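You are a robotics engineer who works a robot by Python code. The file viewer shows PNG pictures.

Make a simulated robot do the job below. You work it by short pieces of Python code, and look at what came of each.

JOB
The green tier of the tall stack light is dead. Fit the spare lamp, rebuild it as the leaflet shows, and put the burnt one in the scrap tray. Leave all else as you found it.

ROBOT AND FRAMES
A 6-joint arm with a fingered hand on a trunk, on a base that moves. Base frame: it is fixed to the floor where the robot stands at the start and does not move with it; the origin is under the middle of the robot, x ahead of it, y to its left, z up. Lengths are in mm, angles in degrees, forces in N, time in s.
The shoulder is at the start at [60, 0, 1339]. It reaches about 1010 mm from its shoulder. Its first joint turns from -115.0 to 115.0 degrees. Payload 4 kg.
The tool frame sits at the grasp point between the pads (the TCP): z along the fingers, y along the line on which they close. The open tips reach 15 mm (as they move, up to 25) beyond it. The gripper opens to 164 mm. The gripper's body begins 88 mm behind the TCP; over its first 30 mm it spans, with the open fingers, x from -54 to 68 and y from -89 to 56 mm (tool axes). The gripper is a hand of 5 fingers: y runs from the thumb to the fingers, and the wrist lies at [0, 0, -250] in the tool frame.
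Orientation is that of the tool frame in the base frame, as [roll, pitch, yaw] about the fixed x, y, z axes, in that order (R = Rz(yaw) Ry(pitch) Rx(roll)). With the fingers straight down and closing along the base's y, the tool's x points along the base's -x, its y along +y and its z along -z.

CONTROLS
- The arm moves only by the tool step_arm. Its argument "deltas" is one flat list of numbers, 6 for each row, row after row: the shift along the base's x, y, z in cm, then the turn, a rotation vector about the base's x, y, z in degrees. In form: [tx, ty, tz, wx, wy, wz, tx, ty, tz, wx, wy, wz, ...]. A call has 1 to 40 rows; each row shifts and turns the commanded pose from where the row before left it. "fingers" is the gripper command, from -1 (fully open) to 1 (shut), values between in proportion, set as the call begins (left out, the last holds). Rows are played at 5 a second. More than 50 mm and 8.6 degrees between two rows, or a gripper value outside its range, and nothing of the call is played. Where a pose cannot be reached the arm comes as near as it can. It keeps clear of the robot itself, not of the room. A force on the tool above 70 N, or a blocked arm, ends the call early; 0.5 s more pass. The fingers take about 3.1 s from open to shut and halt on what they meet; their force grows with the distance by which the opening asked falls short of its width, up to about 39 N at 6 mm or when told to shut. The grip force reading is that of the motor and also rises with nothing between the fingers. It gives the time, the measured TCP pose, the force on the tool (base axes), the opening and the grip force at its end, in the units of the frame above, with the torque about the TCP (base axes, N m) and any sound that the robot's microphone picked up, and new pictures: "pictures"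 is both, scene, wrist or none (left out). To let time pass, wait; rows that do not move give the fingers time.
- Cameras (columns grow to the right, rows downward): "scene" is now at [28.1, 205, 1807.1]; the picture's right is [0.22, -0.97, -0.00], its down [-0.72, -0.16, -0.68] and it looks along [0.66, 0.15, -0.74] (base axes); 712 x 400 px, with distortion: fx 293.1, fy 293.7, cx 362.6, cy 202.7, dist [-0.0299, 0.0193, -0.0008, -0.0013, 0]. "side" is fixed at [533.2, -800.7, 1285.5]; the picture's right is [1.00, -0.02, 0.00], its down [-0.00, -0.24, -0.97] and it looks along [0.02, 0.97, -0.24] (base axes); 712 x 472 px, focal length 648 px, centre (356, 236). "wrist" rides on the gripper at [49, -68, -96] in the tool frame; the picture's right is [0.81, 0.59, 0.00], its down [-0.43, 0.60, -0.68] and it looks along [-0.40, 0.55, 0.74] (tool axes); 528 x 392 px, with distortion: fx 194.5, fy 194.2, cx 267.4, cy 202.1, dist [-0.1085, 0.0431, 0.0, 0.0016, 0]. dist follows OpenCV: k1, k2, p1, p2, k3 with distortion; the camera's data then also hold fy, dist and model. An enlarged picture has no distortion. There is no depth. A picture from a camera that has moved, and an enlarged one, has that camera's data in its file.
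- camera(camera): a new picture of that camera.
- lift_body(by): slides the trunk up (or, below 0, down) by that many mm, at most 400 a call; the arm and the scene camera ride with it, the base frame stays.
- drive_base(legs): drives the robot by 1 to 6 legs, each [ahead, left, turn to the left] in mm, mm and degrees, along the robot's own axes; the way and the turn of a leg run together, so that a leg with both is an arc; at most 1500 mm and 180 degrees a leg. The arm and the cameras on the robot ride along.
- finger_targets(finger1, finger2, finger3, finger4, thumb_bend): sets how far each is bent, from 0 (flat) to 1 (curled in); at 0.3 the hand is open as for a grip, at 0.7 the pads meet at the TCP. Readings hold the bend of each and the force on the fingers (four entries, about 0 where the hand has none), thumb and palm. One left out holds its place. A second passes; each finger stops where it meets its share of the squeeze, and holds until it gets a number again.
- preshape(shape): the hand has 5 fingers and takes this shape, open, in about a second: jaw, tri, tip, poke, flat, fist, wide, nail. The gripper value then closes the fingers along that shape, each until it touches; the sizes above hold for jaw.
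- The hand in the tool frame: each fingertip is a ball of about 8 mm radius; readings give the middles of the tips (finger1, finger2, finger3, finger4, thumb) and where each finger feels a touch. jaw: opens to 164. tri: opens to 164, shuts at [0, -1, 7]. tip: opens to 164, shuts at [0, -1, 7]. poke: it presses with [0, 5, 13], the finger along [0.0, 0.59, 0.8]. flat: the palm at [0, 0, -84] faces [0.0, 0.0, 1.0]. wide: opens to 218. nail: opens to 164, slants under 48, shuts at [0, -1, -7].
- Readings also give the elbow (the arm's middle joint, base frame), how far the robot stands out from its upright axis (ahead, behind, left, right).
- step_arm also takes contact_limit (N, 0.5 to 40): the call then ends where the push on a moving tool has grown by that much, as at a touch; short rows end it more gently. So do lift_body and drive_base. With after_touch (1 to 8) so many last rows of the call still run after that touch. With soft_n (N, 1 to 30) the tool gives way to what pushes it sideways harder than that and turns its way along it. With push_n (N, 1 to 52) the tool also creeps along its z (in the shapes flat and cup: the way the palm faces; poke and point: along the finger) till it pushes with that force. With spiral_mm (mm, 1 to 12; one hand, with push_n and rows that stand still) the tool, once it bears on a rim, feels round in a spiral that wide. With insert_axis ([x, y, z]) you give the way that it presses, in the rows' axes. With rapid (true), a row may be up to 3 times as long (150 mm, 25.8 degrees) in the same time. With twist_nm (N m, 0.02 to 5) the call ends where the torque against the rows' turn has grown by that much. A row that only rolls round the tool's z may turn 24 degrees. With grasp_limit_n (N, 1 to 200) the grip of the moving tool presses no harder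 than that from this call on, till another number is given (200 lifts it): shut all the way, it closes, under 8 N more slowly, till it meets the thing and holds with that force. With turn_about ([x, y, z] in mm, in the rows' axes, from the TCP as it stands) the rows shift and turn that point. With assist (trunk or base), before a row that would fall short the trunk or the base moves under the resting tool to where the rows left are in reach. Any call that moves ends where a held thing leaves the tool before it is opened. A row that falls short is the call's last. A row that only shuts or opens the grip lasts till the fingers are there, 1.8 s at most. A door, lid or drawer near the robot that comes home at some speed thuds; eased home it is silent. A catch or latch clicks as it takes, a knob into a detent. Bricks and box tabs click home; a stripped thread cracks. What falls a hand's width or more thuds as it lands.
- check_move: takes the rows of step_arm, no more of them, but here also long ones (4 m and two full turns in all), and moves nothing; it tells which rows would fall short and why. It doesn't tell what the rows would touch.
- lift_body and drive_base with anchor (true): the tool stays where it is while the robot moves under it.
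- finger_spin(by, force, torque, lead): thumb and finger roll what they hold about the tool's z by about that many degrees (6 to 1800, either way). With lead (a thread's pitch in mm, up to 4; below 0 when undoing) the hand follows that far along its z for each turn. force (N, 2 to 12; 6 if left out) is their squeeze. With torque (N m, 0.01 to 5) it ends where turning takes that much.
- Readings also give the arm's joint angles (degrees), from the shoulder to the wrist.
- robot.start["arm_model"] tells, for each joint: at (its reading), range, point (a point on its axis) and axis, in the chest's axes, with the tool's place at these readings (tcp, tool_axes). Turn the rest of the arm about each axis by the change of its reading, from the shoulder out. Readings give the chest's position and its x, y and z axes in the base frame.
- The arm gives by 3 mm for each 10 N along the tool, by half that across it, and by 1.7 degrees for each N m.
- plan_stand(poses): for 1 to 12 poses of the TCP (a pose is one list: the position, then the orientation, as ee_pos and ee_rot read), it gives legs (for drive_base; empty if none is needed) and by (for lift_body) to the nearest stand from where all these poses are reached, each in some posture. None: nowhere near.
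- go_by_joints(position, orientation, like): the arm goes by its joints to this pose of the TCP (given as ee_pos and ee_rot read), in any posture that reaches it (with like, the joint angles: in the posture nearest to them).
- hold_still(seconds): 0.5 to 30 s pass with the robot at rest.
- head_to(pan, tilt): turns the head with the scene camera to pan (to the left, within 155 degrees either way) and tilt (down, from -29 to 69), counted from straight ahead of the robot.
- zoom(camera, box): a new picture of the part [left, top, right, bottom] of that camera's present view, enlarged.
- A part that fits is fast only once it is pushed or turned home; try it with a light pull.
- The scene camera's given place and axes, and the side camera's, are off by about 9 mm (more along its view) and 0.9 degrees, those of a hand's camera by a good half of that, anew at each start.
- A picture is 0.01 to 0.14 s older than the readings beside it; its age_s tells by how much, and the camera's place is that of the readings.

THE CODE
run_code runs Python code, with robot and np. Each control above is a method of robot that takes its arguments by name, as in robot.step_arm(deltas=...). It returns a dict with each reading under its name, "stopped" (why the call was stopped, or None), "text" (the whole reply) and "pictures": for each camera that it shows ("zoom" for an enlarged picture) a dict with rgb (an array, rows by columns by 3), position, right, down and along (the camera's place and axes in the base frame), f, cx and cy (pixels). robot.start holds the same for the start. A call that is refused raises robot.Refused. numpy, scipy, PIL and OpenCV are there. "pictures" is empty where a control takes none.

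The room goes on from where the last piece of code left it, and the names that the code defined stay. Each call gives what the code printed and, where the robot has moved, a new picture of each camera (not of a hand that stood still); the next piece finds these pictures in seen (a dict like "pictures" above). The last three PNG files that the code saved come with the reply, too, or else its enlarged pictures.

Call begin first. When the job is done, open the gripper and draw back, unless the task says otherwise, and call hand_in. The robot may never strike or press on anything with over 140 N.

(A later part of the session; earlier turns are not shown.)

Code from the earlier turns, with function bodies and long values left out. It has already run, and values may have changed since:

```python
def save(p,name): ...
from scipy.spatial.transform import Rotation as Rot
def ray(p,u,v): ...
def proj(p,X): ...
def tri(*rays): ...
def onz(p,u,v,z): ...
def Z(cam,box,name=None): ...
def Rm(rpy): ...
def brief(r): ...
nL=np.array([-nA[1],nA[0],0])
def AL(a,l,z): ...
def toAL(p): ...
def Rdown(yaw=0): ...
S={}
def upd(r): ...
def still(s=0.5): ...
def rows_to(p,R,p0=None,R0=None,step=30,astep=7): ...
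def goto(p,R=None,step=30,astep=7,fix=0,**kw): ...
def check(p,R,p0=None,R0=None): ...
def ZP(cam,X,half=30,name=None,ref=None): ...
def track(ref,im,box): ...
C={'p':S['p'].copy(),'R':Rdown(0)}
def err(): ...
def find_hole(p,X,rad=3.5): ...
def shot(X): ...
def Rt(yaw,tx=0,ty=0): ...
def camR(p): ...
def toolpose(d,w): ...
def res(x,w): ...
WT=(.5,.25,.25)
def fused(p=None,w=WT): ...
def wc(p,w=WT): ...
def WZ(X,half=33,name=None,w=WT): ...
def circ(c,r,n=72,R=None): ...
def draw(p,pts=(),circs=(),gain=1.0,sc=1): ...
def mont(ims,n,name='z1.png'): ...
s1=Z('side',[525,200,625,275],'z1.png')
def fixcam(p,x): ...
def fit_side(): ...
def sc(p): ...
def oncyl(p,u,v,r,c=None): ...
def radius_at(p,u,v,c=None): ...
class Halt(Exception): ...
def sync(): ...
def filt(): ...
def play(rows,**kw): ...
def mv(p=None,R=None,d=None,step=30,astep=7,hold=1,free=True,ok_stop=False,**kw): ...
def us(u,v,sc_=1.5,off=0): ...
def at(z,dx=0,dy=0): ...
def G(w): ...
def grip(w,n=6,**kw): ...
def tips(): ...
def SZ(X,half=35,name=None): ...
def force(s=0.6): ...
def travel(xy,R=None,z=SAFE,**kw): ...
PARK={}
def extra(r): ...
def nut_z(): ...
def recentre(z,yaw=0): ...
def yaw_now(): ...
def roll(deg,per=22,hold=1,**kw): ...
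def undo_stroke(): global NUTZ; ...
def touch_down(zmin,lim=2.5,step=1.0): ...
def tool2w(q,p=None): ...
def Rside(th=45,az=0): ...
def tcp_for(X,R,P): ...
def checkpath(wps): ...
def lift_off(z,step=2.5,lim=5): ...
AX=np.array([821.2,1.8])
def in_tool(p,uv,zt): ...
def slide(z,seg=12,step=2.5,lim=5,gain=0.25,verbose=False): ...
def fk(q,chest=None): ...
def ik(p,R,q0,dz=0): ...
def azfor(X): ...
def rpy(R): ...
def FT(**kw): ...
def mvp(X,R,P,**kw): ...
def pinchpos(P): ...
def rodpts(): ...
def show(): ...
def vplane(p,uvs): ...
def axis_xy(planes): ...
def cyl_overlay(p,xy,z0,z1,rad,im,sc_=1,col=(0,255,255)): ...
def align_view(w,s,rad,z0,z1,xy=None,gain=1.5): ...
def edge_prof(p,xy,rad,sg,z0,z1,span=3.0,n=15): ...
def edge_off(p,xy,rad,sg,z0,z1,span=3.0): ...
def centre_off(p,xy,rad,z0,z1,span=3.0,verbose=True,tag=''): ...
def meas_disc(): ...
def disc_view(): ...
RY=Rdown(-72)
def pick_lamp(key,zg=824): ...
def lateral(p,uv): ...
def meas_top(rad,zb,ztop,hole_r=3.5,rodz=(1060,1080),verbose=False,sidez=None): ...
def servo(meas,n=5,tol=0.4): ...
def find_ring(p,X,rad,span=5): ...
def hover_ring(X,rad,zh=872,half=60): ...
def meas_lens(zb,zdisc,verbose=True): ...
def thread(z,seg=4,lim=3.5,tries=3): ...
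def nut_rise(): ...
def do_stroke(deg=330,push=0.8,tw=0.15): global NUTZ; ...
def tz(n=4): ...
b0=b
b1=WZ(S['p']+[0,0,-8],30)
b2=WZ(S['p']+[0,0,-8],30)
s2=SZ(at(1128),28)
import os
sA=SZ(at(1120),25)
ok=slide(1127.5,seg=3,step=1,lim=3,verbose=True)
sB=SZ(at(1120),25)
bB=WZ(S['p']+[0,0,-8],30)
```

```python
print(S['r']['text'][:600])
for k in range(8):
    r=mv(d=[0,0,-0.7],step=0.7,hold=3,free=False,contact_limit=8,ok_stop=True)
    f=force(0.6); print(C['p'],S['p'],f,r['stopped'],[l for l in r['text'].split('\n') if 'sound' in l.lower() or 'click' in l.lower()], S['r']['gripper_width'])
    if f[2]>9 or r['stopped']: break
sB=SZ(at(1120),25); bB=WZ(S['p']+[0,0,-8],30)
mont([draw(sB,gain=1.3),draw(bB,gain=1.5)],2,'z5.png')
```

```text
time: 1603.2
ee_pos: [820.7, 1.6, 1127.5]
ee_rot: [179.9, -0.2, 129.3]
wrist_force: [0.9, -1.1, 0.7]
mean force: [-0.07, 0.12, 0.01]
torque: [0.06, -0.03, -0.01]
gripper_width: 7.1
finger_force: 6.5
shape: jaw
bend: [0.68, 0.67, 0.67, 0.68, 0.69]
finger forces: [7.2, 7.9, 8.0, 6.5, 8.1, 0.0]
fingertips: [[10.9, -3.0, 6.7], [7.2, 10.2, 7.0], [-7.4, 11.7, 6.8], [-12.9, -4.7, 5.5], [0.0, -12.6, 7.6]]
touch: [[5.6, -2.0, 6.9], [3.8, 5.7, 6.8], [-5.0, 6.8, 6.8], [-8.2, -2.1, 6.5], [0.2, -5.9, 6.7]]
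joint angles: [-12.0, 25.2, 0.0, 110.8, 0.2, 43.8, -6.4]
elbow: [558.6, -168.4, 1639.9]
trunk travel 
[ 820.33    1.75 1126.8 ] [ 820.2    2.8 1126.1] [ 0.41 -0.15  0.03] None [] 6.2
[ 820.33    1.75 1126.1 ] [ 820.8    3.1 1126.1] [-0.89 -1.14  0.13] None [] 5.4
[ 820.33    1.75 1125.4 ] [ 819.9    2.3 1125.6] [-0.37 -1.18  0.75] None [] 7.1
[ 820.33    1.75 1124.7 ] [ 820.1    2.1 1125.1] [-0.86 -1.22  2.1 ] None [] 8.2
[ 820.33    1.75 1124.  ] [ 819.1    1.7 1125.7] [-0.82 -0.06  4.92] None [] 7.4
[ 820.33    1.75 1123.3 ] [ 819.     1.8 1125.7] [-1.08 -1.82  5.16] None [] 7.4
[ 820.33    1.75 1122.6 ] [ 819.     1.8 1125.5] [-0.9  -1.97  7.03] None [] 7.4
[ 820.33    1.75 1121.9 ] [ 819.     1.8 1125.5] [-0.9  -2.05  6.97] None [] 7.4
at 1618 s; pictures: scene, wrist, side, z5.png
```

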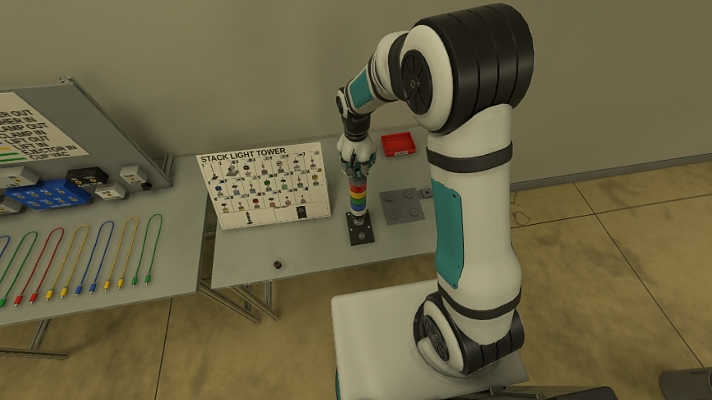

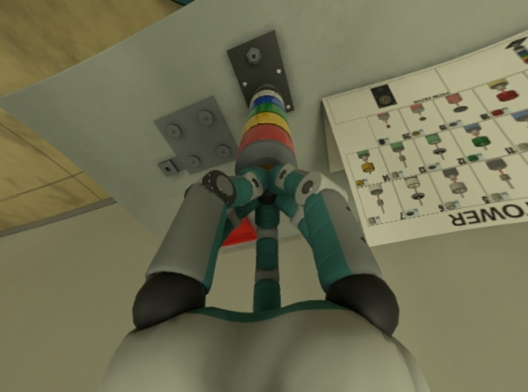

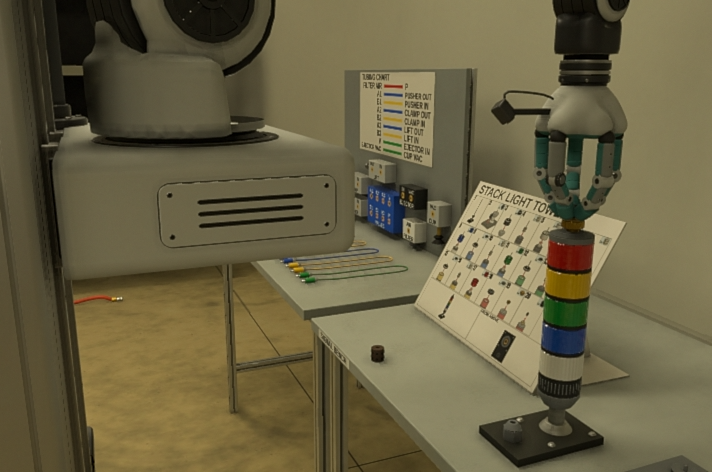

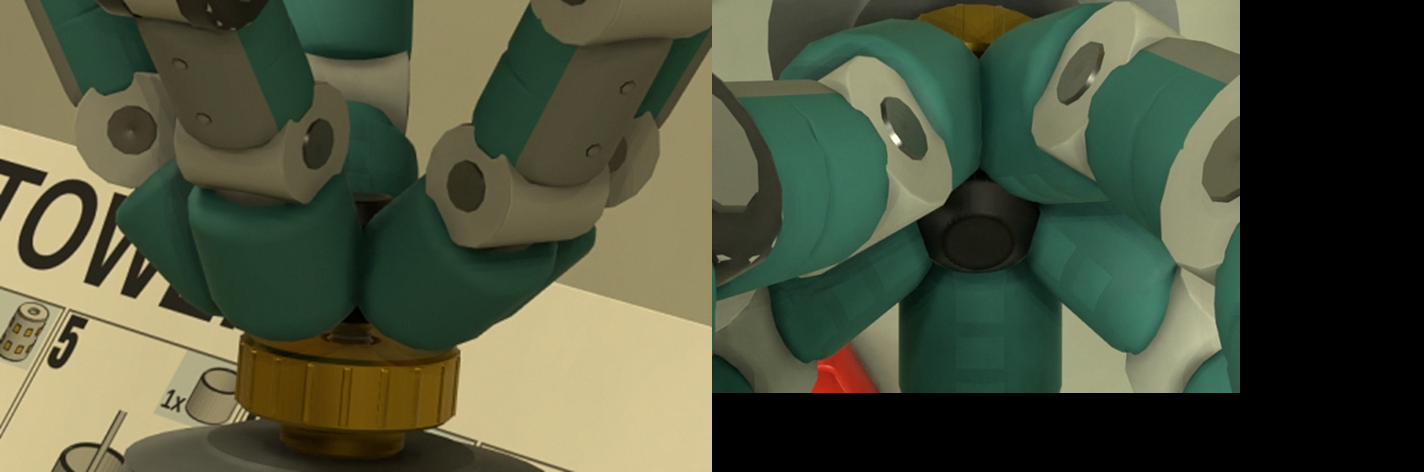

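```python
snd=lambda r:[l for l in r['text'].split('\n') if any(w in l.lower() for w in ['sound','click','heard','thud','crack'])]
for k in range(5):
    r=mv(d=[-0.2,-0.2,-0.8] if k<2 else [0,0,-0.8],step=0.8,hold=3,free=False,contact_limit=8,ok_stop=True)
    f=force(0.6); print(C['p'],S['p'],f,r['stopped'],snd(r),snd(S['r']), S['r']['gripper_width'])
    if f[2]>13 or r['stopped']: break
cur=Z('side',[525,200,625,275])
print(type(s1))
A=s1['rgb'] if isinstance(s1,dict) else s1
mont([np.clip(A*1.3,0,255).astype(np.uint8),draw(cur,gain=1.3)],2,'z6.png')
```

```text
>> ['heard: snap']
[ 820.13    1.55 1121.1 ] [ 819.1    1.8 1125.4] [-0.98 -2.06  8.95] None ['heard: snap'] [] 7.4
[ 819.93    1.35 1120.3 ] [ 819.     1.6 1125.3] [-0.06 -0.54 11.27] None [] [] 7.1
[ 819.93    1.35 1119.5 ] [ 820.6    1.8 1125. ] [-0.13 -0.26 13.29] None [] [] 7.2
<class 'dict'>
at 1623 s; pictures: scene, wrist, side, z6.png
```

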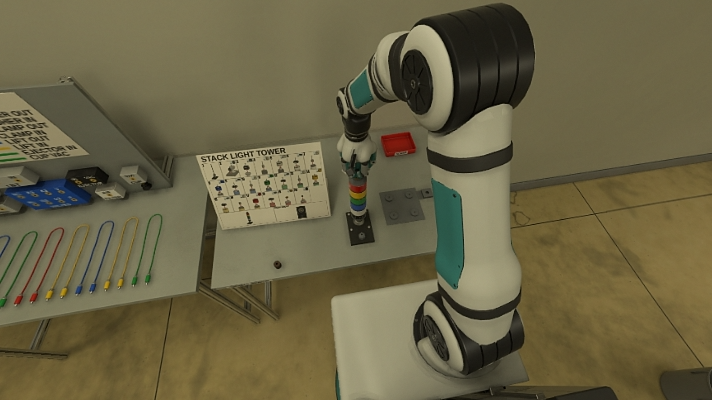

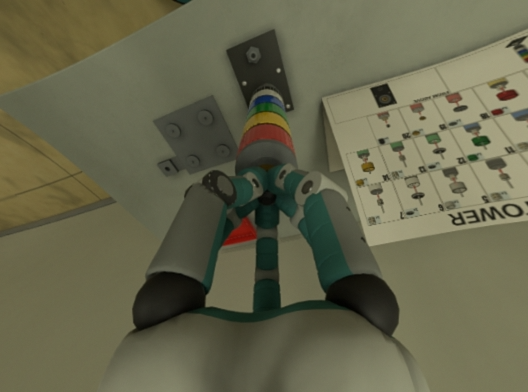

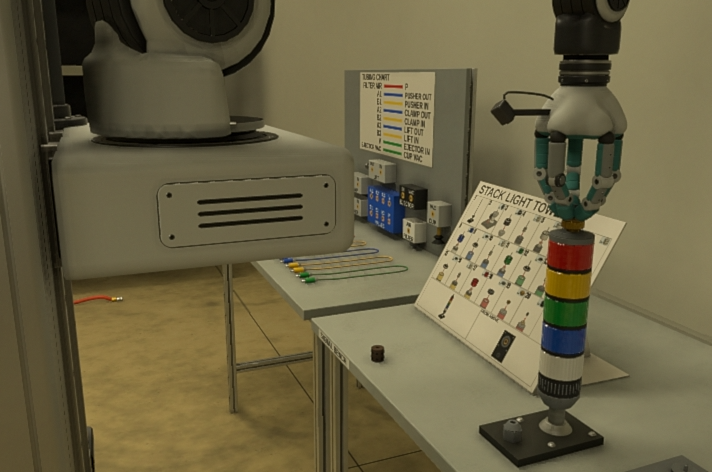

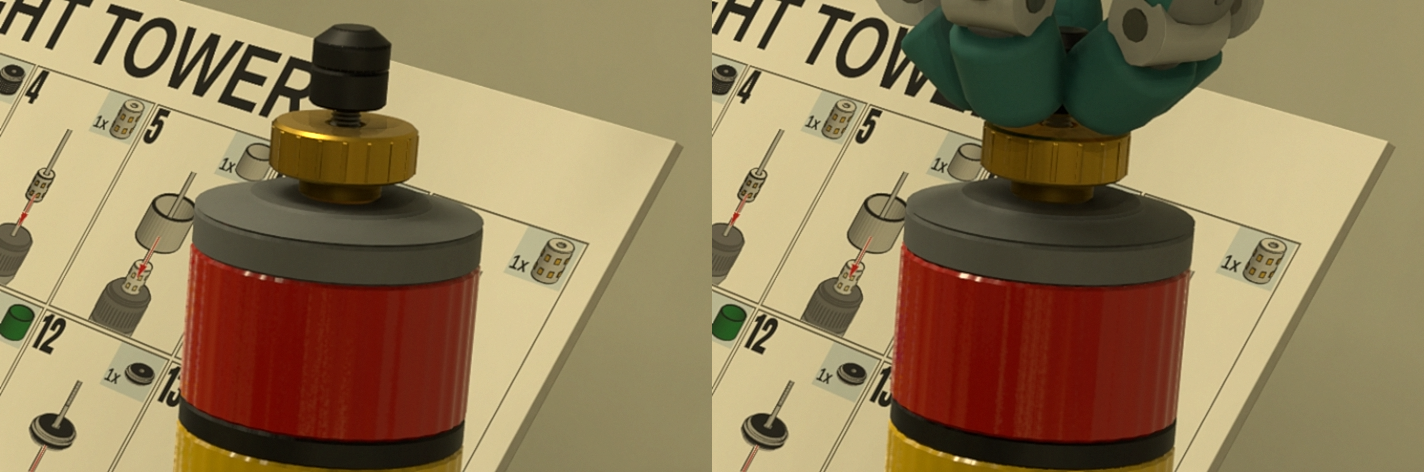

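```python
mv(d=[0,0,3],step=1,hold=2,free=False); f=force(0.6); print(C['p'],S['p'],f)
for k in range(10):
    mv(d=[0,0,0.5],step=0.5,hold=2,free=False); f=force(0.6); print(C['p'],S['p'],f,snd(S['r']))
    if f[2]<-1.0: break
mv(d=[0,0,-0.7],step=0.7,hold=2,free=False); print(force())
r=grip(40,6); print(brief(r))
sync()
mv(d=[0,0,45],step=4,hold=1)
mv(at(1200),hold=2)
cur=Z('side',[525,200,625,275])
print(track(A,cur['rgb'],(305,18,397,115)), track(A,cur['rgb'],(265,110,425,205)))
mont([np.clip(A*1.3,0,255).astype(np.uint8),draw(cur,gain=1.3)],2,'z7.png')
```

```text
[ 819.93    1.35 1122.5 ] [ 820.5    1.9 1125.2] [ 1.01 -1.75  7.37]
[ 819.93    1.35 1123.  ] [ 820.4    1.8 1125.4] [ 0.69 -1.92  5.75] []
[ 819.93    1.35 1123.5 ] [ 820.5    1.9 1125.4] [-0.22 -2.05  5.3 ] []
[ 819.93    1.35 1124.  ] [ 820.5    1.9 1125.5] [-0.76 -1.74  3.37] []
[ 819.93    1.35 1124.5 ] [ 820.6    2.  1125.5] [-0.27 -1.87  2.83] []
[ 819.93    1.35 1125.  ] [ 819.8    2.2 1124.7] [ 0.15 -1.46  2.83] []
[ 819.93    1.35 1125.5 ] [ 819.8    2.2 1124.7] [ 0.57 -1.68  2.62] []
[ 819.93    1.35 1126.  ] [ 819.8    2.1 1125. ] [ 1.03 -1.96  0.56] []
[ 819.93    1.35 1126.5 ] [ 819.8    2.1 1124.9] [ 0.47 -2.2   0.45] []
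[ 819.93    1.35 1127.  ] [ 819.8    1.8 1127. ] [ 0.47 -2.12 -2.81] []
[-0.02 -1.67  2.31]
t=1643.7 pos=[ 819.2    1.1 1126.1] rot=[179.9  -0.2 129.2] F=[-0.2  0.3  0.5] T=[ 0.    0.   -0.02] w=40.9 ff=0.0 fF=[0.0, 0.0, 0.1, 0.0, 0.0, 0.0] stop=None
(array([-0.02, -0.  ], dtype=float32), 0.9969234466552734) (array([-0.2 ,  0.36], dtype=float32), 0.9844372272491455)
at 1647 s; pictures: scene, wrist, side, z7.png
```

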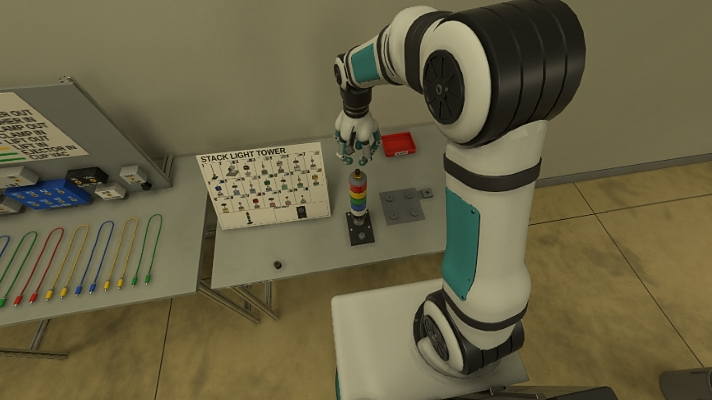

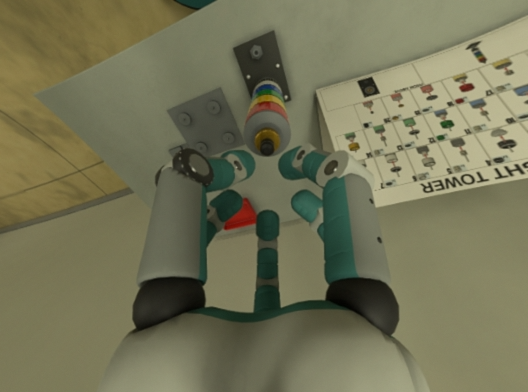

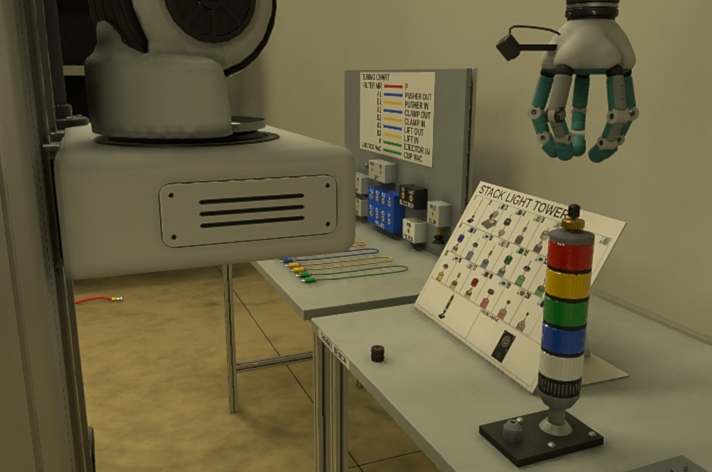

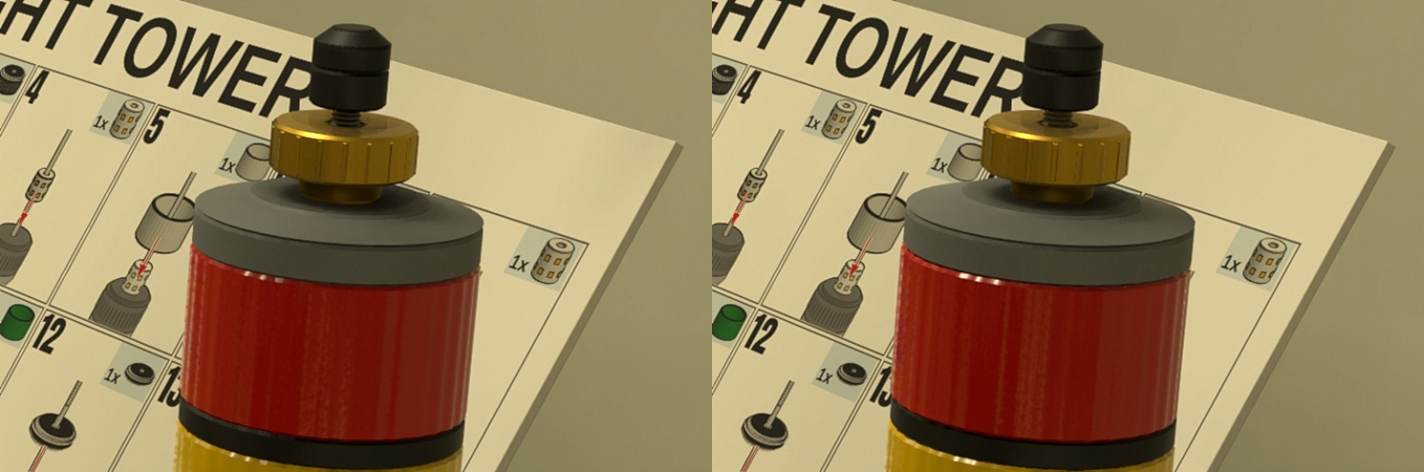

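```python
Xb=PARK['burnt']
print(checkpath([(np.r_[Xb[:2],1200],RY),(np.r_[Xb[:2],870],RY),(np.r_[Xb[:2],824],RY)]))
t=Z('scene',[370,120,430,170]); 
save(t,'z8.png')
for yaw in [-72,-30,0,30]:
    for z in [830,900]:
        print(yaw,z,checkpath([(np.array([1235,-106,1200.]),Rdown(yaw)),(np.array([1235,-106,z]),Rdown(yaw))]))
```

```text
(5, ['every row is in reach'])
-72 830 (4, ['would fall short: row 2, 3, 4 (row 2: joint 5 at its end (1 is at the shoulder); short by 121.0 mm and 1.0 degrees; no clear posture reaches the last pose from here; it does with the base 200.0 mm ahead and 0.0 to the left; with assist the robot looks for a place from which the rows are in reach)'])
-72 900 (4, ['would fall short: row 2, 3, 4 (row 2: joint 5 at its end (1 is at the shoulder); short by 121.0 mm and 1.0 degrees; no clear posture reaches the last pose from here; it does with the base 200.0 mm ahead and 0.0 to the left; with assist the robot looks for a place from which the rows are in reach)'])
-30 830 (4, ['would fall short: row 2, 3, 4 (row 2: joint 5 at its end (1 is at the shoulder); short by 121.0 mm and 11.0 degrees; no clear posture reaches the last pose from here; it does with the base 200.0 mm ahead and 0.0 to the left; with assist the robot looks for a place from which the rows are in reach)'])
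-30 900 (4, ['would fall short: row 2, 3, 4 (row 2: joint 5 at its end (1 is at the shoulder); short by 121.0 mm and 11.0 degrees; no clear posture reaches the last pose from here; it does with the base 200.0 mm ahead and 0.0 to the left; with assist the robot looks for a place from which the rows are in reach)'])
0 830 (4, ['would fall short: row 2, 3, 4 (row 2: joint 5 at its end (1 is at the shoulder); short by 121.0 mm and 19.0 degrees; no clear posture reaches the last pose from here; it does with the base 200.0 mm ahead and 0.0 to the left; with assist the robot looks for a place from which the rows are in reach)'])
0 900 (4, ['would fall short: row 2, 3, 4 (row 2: joint 5 at its end (1 is at the shoulder); short by 121.0 mm and 19.0 degrees; no clear posture reaches the last pose from here; it does with the base 200.0 mm ahead and 0.0 to the left; with assist the robot looks for a place from which the rows are in reach)'])
30 830 (5, ['would fall short: row 3, 4, 5 (row 3: joint 5 at its end (1 is at the shoulder); short by 126.0 mm and 30.0 degrees; no clear posture reaches the last pose from here; it does with the base 200.0 mm ahead and 0.0 to the left; with assist the robot looks for a place from which the rows are in reach)'])
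30 900 (5, ['would fall short: row 3, 4, 5 (row 3: joint 5 at its end (1 is at the shoulder); short by 126.0 mm and 30.0 degrees; no clear posture reaches the last pose from here; it does with the base 200.0 mm ahead and 0.0 to the left; with assist the robot looks for a place from which the rows are in reach)'])
at 1647 s; pictures: scene, wrist, side, z8.png
```

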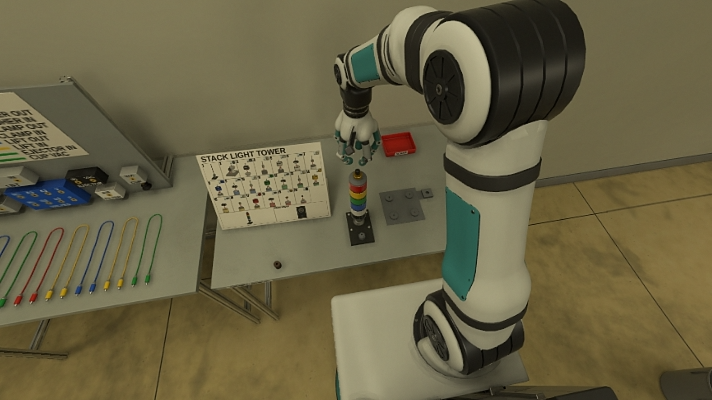

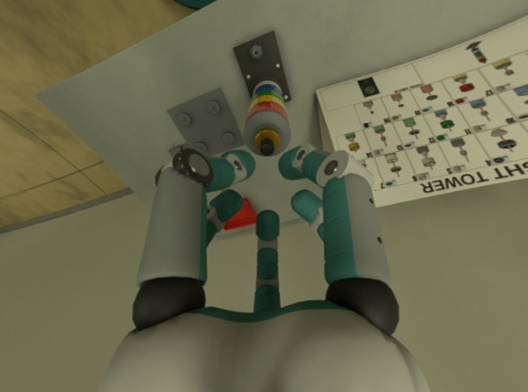

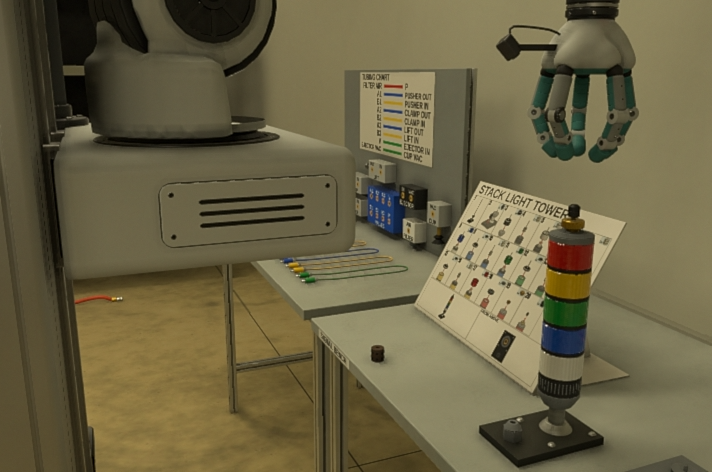

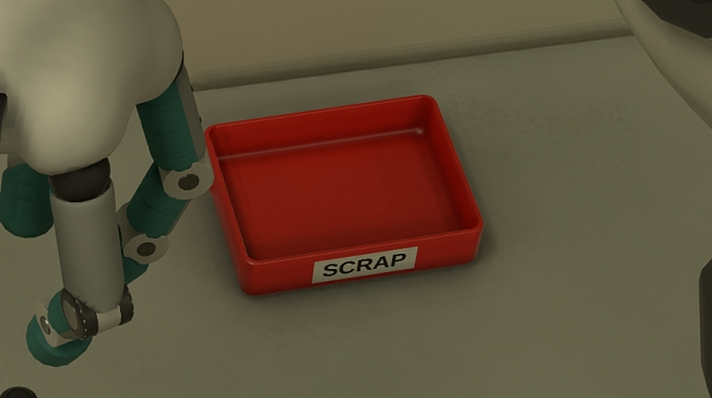

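```python
for uv in [(247,294),(478,261)]: print('bot',toAL(onz(t,*uv,800)))
for h in [825,830,835]:
    print(h,[np.round(toAL(onz(t,*uv,h))[:2]) for uv in [(243,262),(485,228),(204,128),(433,95)]])
print(S['r']['stands out'],S['r']['robot x, y, heading'],S['r']['chest position'],S['r']['trunk travel left (down, up)'])
for a in [1100,1120]:
    P=AL(a,-543,828)
    print(a,P,robot.plan_stand(poses=[list(map(float,np.r_[P,rpy(RY)])),list(map(float,np.r_[P+[0,0,90],rpy(RY)]))])['text'][:300])
```

```text
bot [1062.31 -480.68  800.  ]
bot [1063.21 -614.27  800.  ]
825 [array([1064., -477.]), array([1065., -615.]), array([1167., -477.]), array([1170., -613.])]
830 [array([1060., -476.]), array([1061., -613.]), array([1162., -476.]), array([1165., -611.])]
835 [array([1056., -474.]), array([1057., -611.]), array([1157., -475.]), array([1160., -609.])]
[617.0, 327.0, 308.0, 311.0] [348.0, -294.5, 20.9] [349.5, -290.9, 1339.1] [-868.0, 122.0]
1100 [1221.92 -108.46  828.  ] legs: [[300.0, 0.0, 0.0]]
by: 0.0
1120 [1240.56 -101.23  828.  ] legs: [[300.0, -75.0, 0.0]]
by: 0.0
at 1647 s; pictures: scene, wrist, side
```

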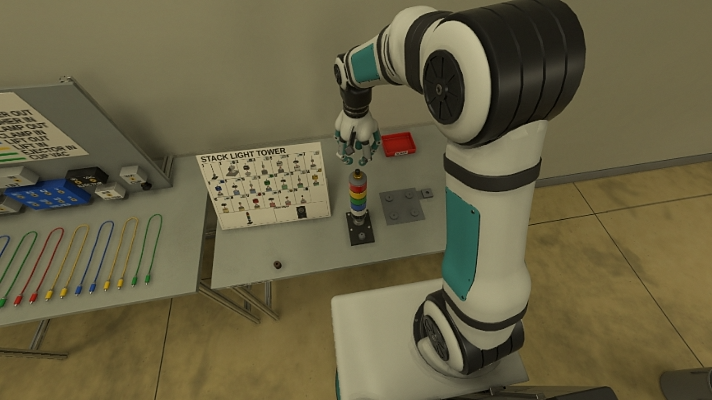

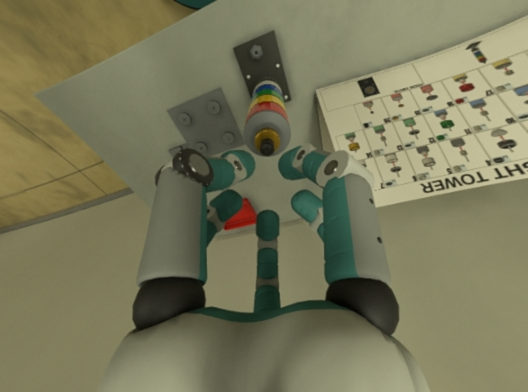

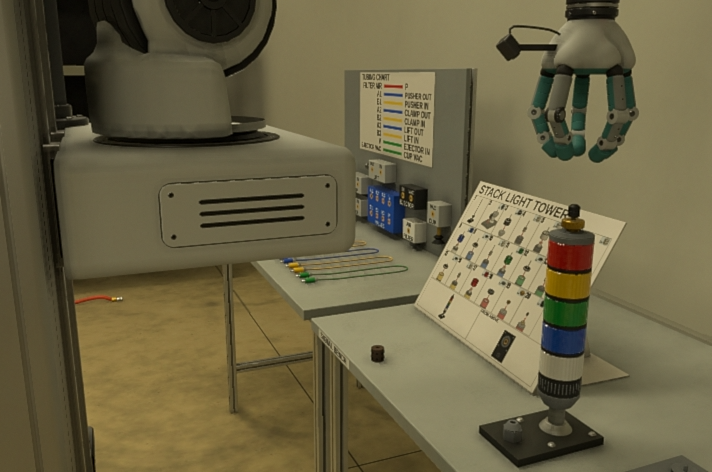

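```python
am=robot.start['arm_model']
print([ (j['range']) for j in am['joints']] if isinstance(am,dict) and 'joints' in am else am)
q0=S['r']['joint angles']; print(q0)
def Rlean(th,yaw=-72,az=-10):
    ax=Rot.from_rotvec([0,0,az],degrees=True).apply(nL)
    return Rot.from_rotvec(-ax*th,degrees=True)*Rdown(yaw)
print(Rlean(20).apply([0,0,1]))
for d in [0,60,120,160]:
    for dz in [0,-150]:
        for th in [0,10,20,30]:
            P=AL(1105-d,-546,830)
            print(d,dz,th,ik(P,Rlean(th),q0,dz), ik(P+[0,0,70],Rlean(th),q0,dz)[1])
```

```text
{'at': [45.73, 16.04, 0.0, 118.98, -0.01, 44.98, -135.73], 'range': [[-112.0, 112.0], [-18.0, 155.0], [0.0, 0.0], [2.0, 147.0], [-164.0, 164.0], [-81.0, 81.0], [-172.0, 172.0]], 'point': [[59.1, 0.3, -99.6], [59.0, 0.3, 0.4], [79.3, -20.6, 102.1], [152.9, -96.2, 328.7], [236.0, -181.4, 264.9], [371.8, -320.6, 70.6], [371.9, -320.6, 0.6]], 'axis': [[0.0007, -0.0002, -1.0], [0.7161, 0.698, 0.0004], [0.0, 0.0, 0.0], [0.7161, 0.698, 0.0004], [0.494, -0.5064, -0.7068], [0.716, 0.6981, 0.0003], [0.0007, -0.0003, -1.0]], 'slides': [False, False, False, False, False, False, False], 'tcp': [372.0, -320.7, -179.4], 'tool_axes': [[-1.0, -0.0001, -0.0007], [-0.0001, 1.0, -0.0003], [0.0007, -0.0003, -1.0]]}
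[-11.9, 18.4, 0.0, 108.3, 0.2, 53.0, -6.5]
[ 0.34  0.07 -0.94]
0 0 0 (array([ 10. , 103.3,   0. ,  11.8,   0.1,  46.7, -28.2]), 71.92) 58.84
0 0 10 (array([ 10.1, 104.1,   0. ,  11.8,   0.1,  41.9, -28.3]), 49.62) 35.53
0 0 20 (array([ 10.1, 105.1,   0. ,  11.8,   0.2,  36.5, -28.3]), 28.16) 12.74
0 0 30 (array([ 10.1, 106.4,   0. ,  11.8,   0.3,  30. , -28.4]), 7.95) 0.0
0 -150 0 (array([ 10.1,  92.1,   0. ,  11.8,   0.1,  62.9, -28.2]), 49.22) 45.02
0 -150 10 (array([ 10.1,  92.6,   0. ,  11.8,   0.1,  58.9, -28.2]), 25.22) 20.68
0 -150 20 (array([ 10.1,  93.1,   0. ,  11.8,   0.2,  54.6, -28.3]), 1.53) 0.0
0 -150 30 (array([ 10.1,  76.8,   0. ,  45.8,   0.4,  27.3, -28.5]), 0.0) 0.0
60 0 0 (array([ 10.8, 103.3,   0. ,  11.8,   0.1,  55.3, -29. ]), 36.56) 24.23
60 0 10 (array([ 10.9, 103.9,   0. ,  11.8,   0.3,  50.8, -29.2]), 13.2) 0.18
60 0 20 (array([ 10.9,  93.3,   0. ,  34.2,   0.8,  32.5, -29.7]), 0.0) 0.0
60 0 30 (array([ 11. ,  86.9,   0. ,  50.9,   3. ,  12.2, -31.9]), 0.0) 0.0
60 -150 0 (array([ 10.8,  91.9,   0. ,  11.8,   0.1,  72.1, -29. ]), 15.13) 11.22
60 -150 10 (array([ 10.9,  79.8,   0. ,  35.4,   0.3,  54.8, -29.2]), 0.0) 0.0
60 -150 20 (array([ 11. ,  70.2,   0. ,  56. ,   0.8,  33.8, -29.7]), 0.0) 0.0
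60 -150 30 (array([ 11. ,  65.6,   0. ,  68.5,   2.4,  15.9, -31.2]), 0.0) 0.0
120 0 0 (array([ 11.7, 103.6,   0. ,  11.8,   0.1,  63.8, -29.9]), 3.09) 0.0
120 0 10 (array([ 11.9,  86.5,   0. ,  46.3,   0.7,  37.2, -30.5]), 0.0) 0.0
120 0 20 (array([ 12. ,  80.7,   0. ,  61. ,   2.6,  18.3, -32.4]), 0.0) 0.0
120 0 30 (array([ 12.1,  78.4,   0. ,  70.4,  45.1,   1.7, -75. ]), 0.0) 0.0
120 -150 0 (array([ 11.8,  74.5,   0. ,  45.1,   0.1,  60.4, -29.9]), 0.0) 0.0
120 -150 10 (array([ 11.9,  65.8,   0. ,  62.9,   0.7,  41.3, -30.4]), 0.0) 0.0
120 -150 20 (array([ 12. ,  60.6,   0. ,  75.3,   2. ,  24. , -31.8]), 0.0) 0.0
120 -150 30 (array([  12.1,   57.9,    0. ,   84.7, -170.7,   -7.5,  140.9]), 0.0) 0.0
160 0 0 (array([ 12.4,  86.8,   0. ,  44.9,   0.1,  48.2, -30.6]), 0.0) 0.0
160 0 10 (array([ 12.6,  79.4,   0. ,  61.6,   1.2,  29. , -31.7]), 0.0) 0.0
160 0 20 (array([ 12.8,  75.7,   0. ,  72.7,   5.3,  11.7, -35.9]), 0.0) 0.0
160 0 30 (array([ 13. ,  74.5,   0. ,  80.4, -18.6,  -5.2, -12.2]), 0.0) 0.0
160 -150 0 (array([ 12.4,  66.1,   0. ,  61.6,   0.1,  52.3, -30.6]), 0.0) 0.0
160 -150 10 (array([ 12.6,  59.7,   0. ,  75.1,   1. ,  35.2, -31.5]), 0.0) 0.0
160 -150 20 (array([ 12.8,  55.7,   0. ,  85.6,   3.4,  18.7, -33.9]), 0.0) 0.0
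160 -150 30 (array([ 13. ,  53.7,   0. ,  93.9,  33.9,   2.9, -64.5]), 0.0) 0.0
at 1647 s; pictures: none, as the robot has not moved
```

```python
Xb=PARK['burnt']
travel(Xb,RY,z=1200); grip(44,2); mv(np.r_[Xb[:2],870],hold=2)
b=WZ(np.r_[Xb[:2],820],33)
try:
    uv,rad=find_hole(b,np.r_[Xb[:2],824]); Xn=onz(b,*uv,823.6); print(Xn,rad)
except Exception as e: print(e)
mont([draw(b,[Xb],[(Xb,11)],gain=1.6,sc=2)],1,'z9.png')
```

```text
[583.13 248.64 823.6 ] 23.95366464667573
at 1654 s; pictures: scene, wrist, side, z9.png
```

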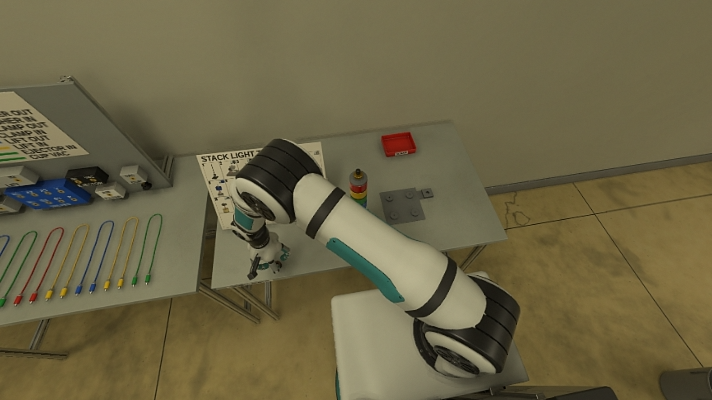

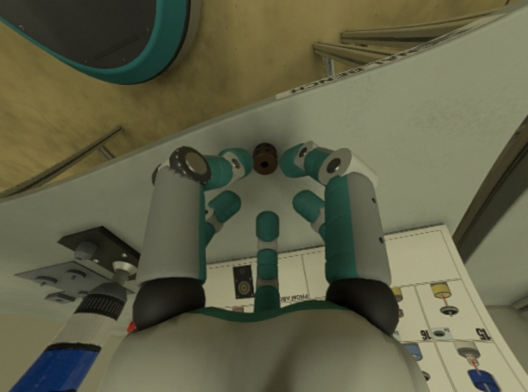

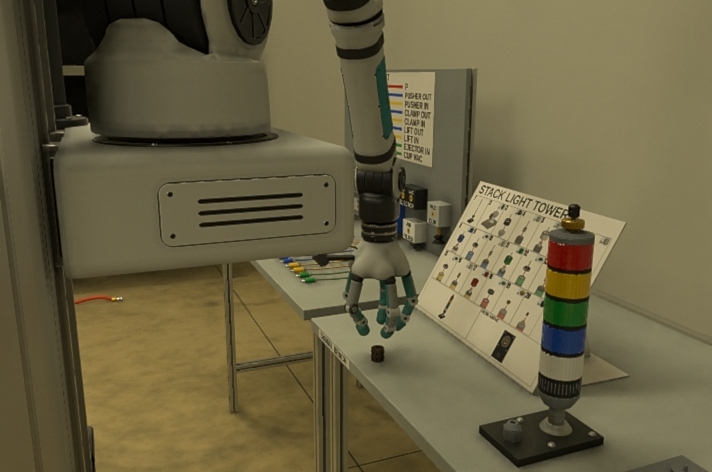

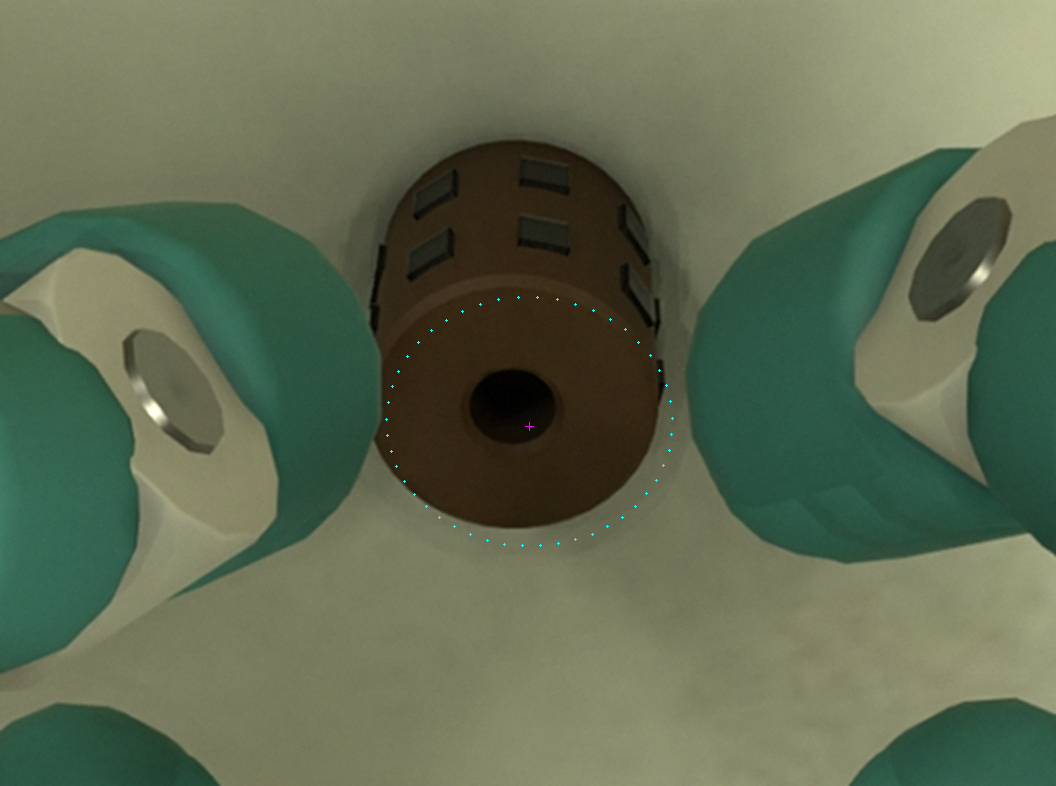

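```python
Xn=onz(b,(512+0.5)/2-0.5,(408+0.5)/2-0.5,823.6); print(Xn)
mv(np.r_[Xn[:2],845],step=6,hold=1)
mv(np.r_[Xn[:2],824],step=4,hold=2,contact_limit=3)
r=grip(0,8,grasp_limit_n=9); print(brief(r),force(),tips())
mv(d=[0,0,20],step=3); print(brief(S['r']))
r=travel(Xn,z=1200); print(brief(r))
print(checkpath([(AL(640,-300,1200),RY),(AL(760,-560,1200),RY)]))
bl=WZ(S['p']+[0,0,-8],33); mont([draw(bl,gain=1.6)],1,'z10.png')
```

```text
[586.65 247.87 823.6 ]
t=1660.2 pos=[585.  246.6 825.7] rot=[-179.9    0.2  129.4] F=[ 0.3 -0.7  1.1] T=[ 0.01 -0.05 -0.01] w=15.9 ff=7.6 fF=[5.2, 8.1, 7.3, 8.1, 8.8, 0.1] stop=None [-0.5  -0.51  0.72] [[ 14.1  -4.2   7.5]
 [ 10.2  12.8   7.1]
 [-10.4  14.5   7. ]
 [-16.4  -4.9   6.9]
 [ -0.3 -16.5   7.1]]
t=1662.5 pos=[586.  246.8 844.7] rot=[180.    0.2 129.4] F=[-0.6 -0.1 -1. ] T=[ 0.03  0.01 -0.05] w=15.9 ff=9.3 fF=[6.0, 9.9, 8.6, 9.6, 9.9, 0.1] stop=None
t=1666.3 pos=[ 586.   248.2 1199.6] rot=[-179.9    0.2  129.4] F=[ 0.3  0.1 -0.7] T=[ 0.01  0.   -0.02] w=15.7 ff=9.1 fF=[5.8, 10.8, 10.1, 10.5, 11.6, 0.1] stop=None
(4, ['every row is in reach'])
at 1666 s; pictures: scene, wrist, side, z10.png
```

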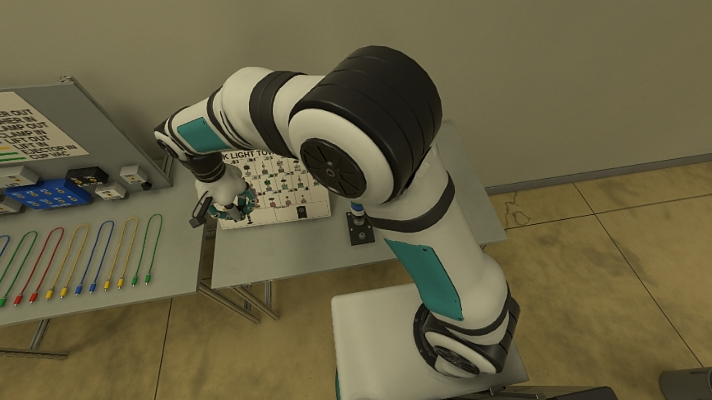

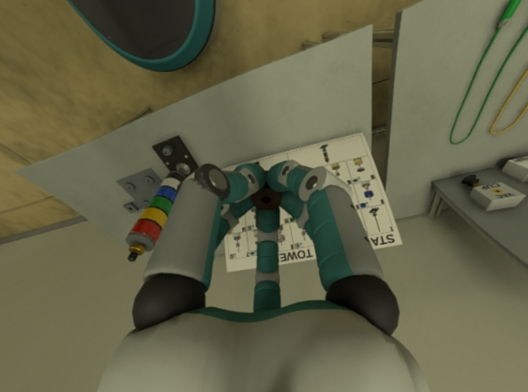

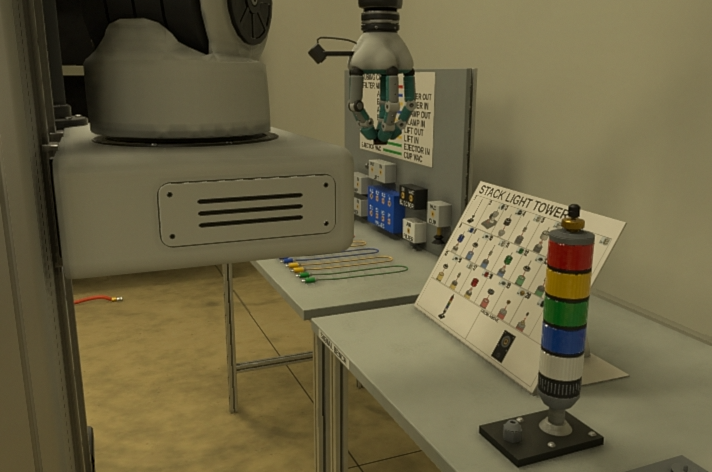

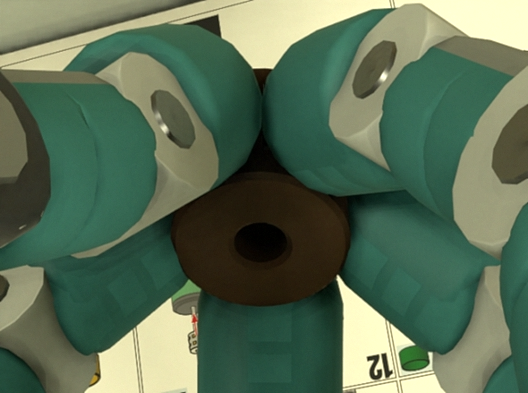

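```python
mv(AL(700,-200,1230),RY,step=25,hold=0)
mv(AL(780,-560,1230),RY,step=25,hold=2); print(brief(S['r']))
r=upd(robot.lift_body(by=-150)); sync(); print(brief(r), r['stands out'], r['trunk travel left (down, up)'], toAL(np.array(r['elbow'])))
```

```text
t=1673.4 pos=[ 929.1 -239.2 1229.4] rot=[180.    0.1 128.8] F=[0.1 0.6 0.1] T=[-0.04  0.04  0.02] w=15.8 ff=9.2 fF=[6.0, 10.6, 10.2, 10.7, 10.6, 0.1] stop=None
t=1675.8 pos=[ 929.7 -240.9 1079.9] rot=[180.    0.1 128.8] F=[0.1 0.  0.3] T=[0.02 0.01 0.  ] w=16.6 ff=9.6 fF=[5.4, 10.7, 10.3, 10.6, 11.0, 0.1] stop=None [622.0, 327.0, 308.0, 311.0] [-718.0, 272.0] [ 429.29 -447.32 1508.5 ]
at 1676 s; pictures: scene, wrist, side
```

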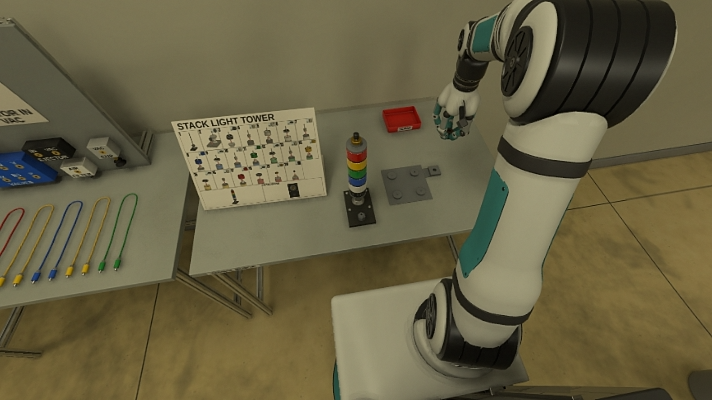

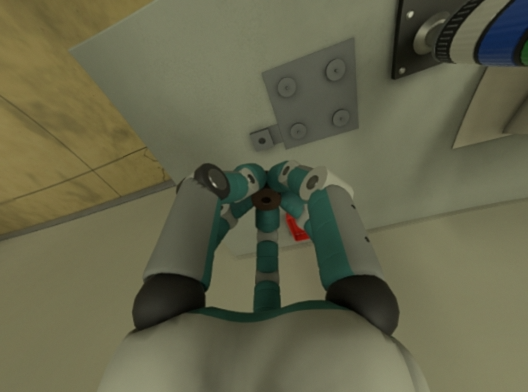

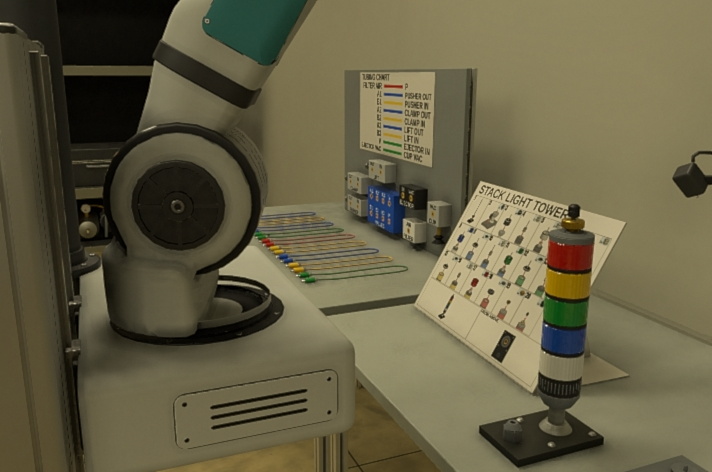

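```python
r=upd(robot.drive_base(legs=[[55,0,0]])); sync(); print(brief(r), r['robot x, y, heading'], toAL(np.r_[r['robot x, y, heading'][:2],0]))
for th in [8,10,12,15]:
    print(th,checkpath([(AL(950,-546,950),Rlean(th)),(AL(1108,-546,900),Rlean(th)),(AL(1108,-546,826),Rlean(th))]))
```

```text
t=1677.4 pos=[ 978.4 -220.1 1079.9] rot=[180.    0.1 128.8] F=[-0.4  0.8 -0.4] T=[ 0.   -0.01 -0.01] w=15.3 ff=9.2 fF=[5.8, 10.4, 10.5, 10.6, 11.0, 0.0] stop=None [401.4, -268.7, 21.2] [ 277.07 -395.67    0.  ]
8 (3, ['every row is in reach'])
10 (3, ['every row is in reach'])
12 (3, ['every row is in reach'])
15 (3, ['every row is in reach'])
at 1677 s; pictures: scene, wrist, side
```

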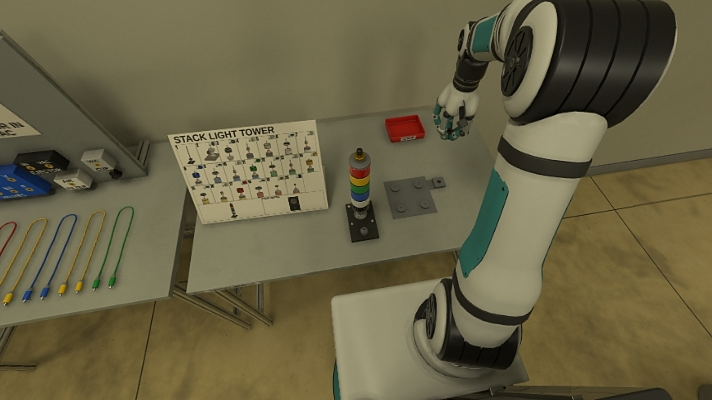

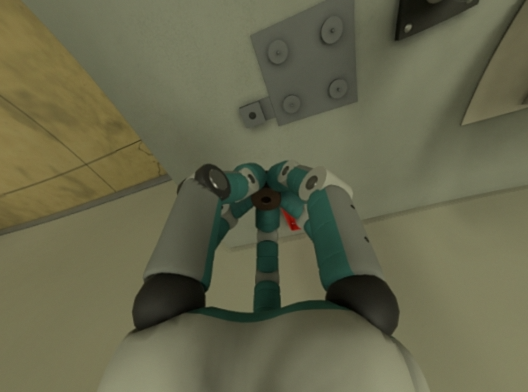

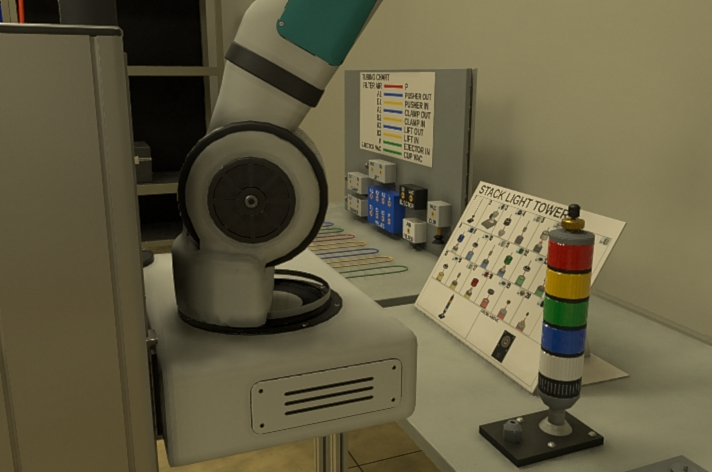

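```python
RL=Rlean(10)
mv(AL(960,-546,980),RL,step=20,hold=1,contact_limit=8); print(brief(S['r']),toAL(np.array(S['r']['elbow'])))
mv(AL(1104,-546,900),RL,step=12,hold=2,contact_limit=6); print(brief(S['r']),toAL(np.array(S['r']['elbow'])),S['r']['joint angles'])
w=wc(robot.camera(camera='wrist')['pictures']['wrist'],WT)
cs=[AL(1063,-478,828),AL(1063,-614,828),AL(1166,-478,828),AL(1166,-614,828),AL(1114,-546,802)]
mont([draw(w,cs,gain=1.3,sc=2)],1,'z11.png')
```

```text
t=1684.6 pos=[1092.3 -161.8  978.9] rot=[171.3   4.5 128.9] F=[-0.1  0.2 -0.5] T=[ 0.   -0.01  0.  ] w=16.5 ff=8.7 fF=[5.4, 10.5, 10.3, 10.6, 10.3, 0.0] stop=None [ 578.48 -457.56 1438.4 ]
t=1692.1 pos=[1227.5 -108.6  900.2] rot=[171.    4.7 128.8] F=[-0.2 -0.8 -0.4] T=[ 0.   -0.01 -0.02] w=15.5 ff=8.8 fF=[6.0, 10.2, 10.6, 10.9, 10.3, 0.0] stop=None [ 676.71 -461.77 1257.4 ] [10.8, 72.5, 0.0, 39.0, 0.3, 58.2, -29.0]
at 1692 s; pictures: scene, wrist, side, z11.png
```

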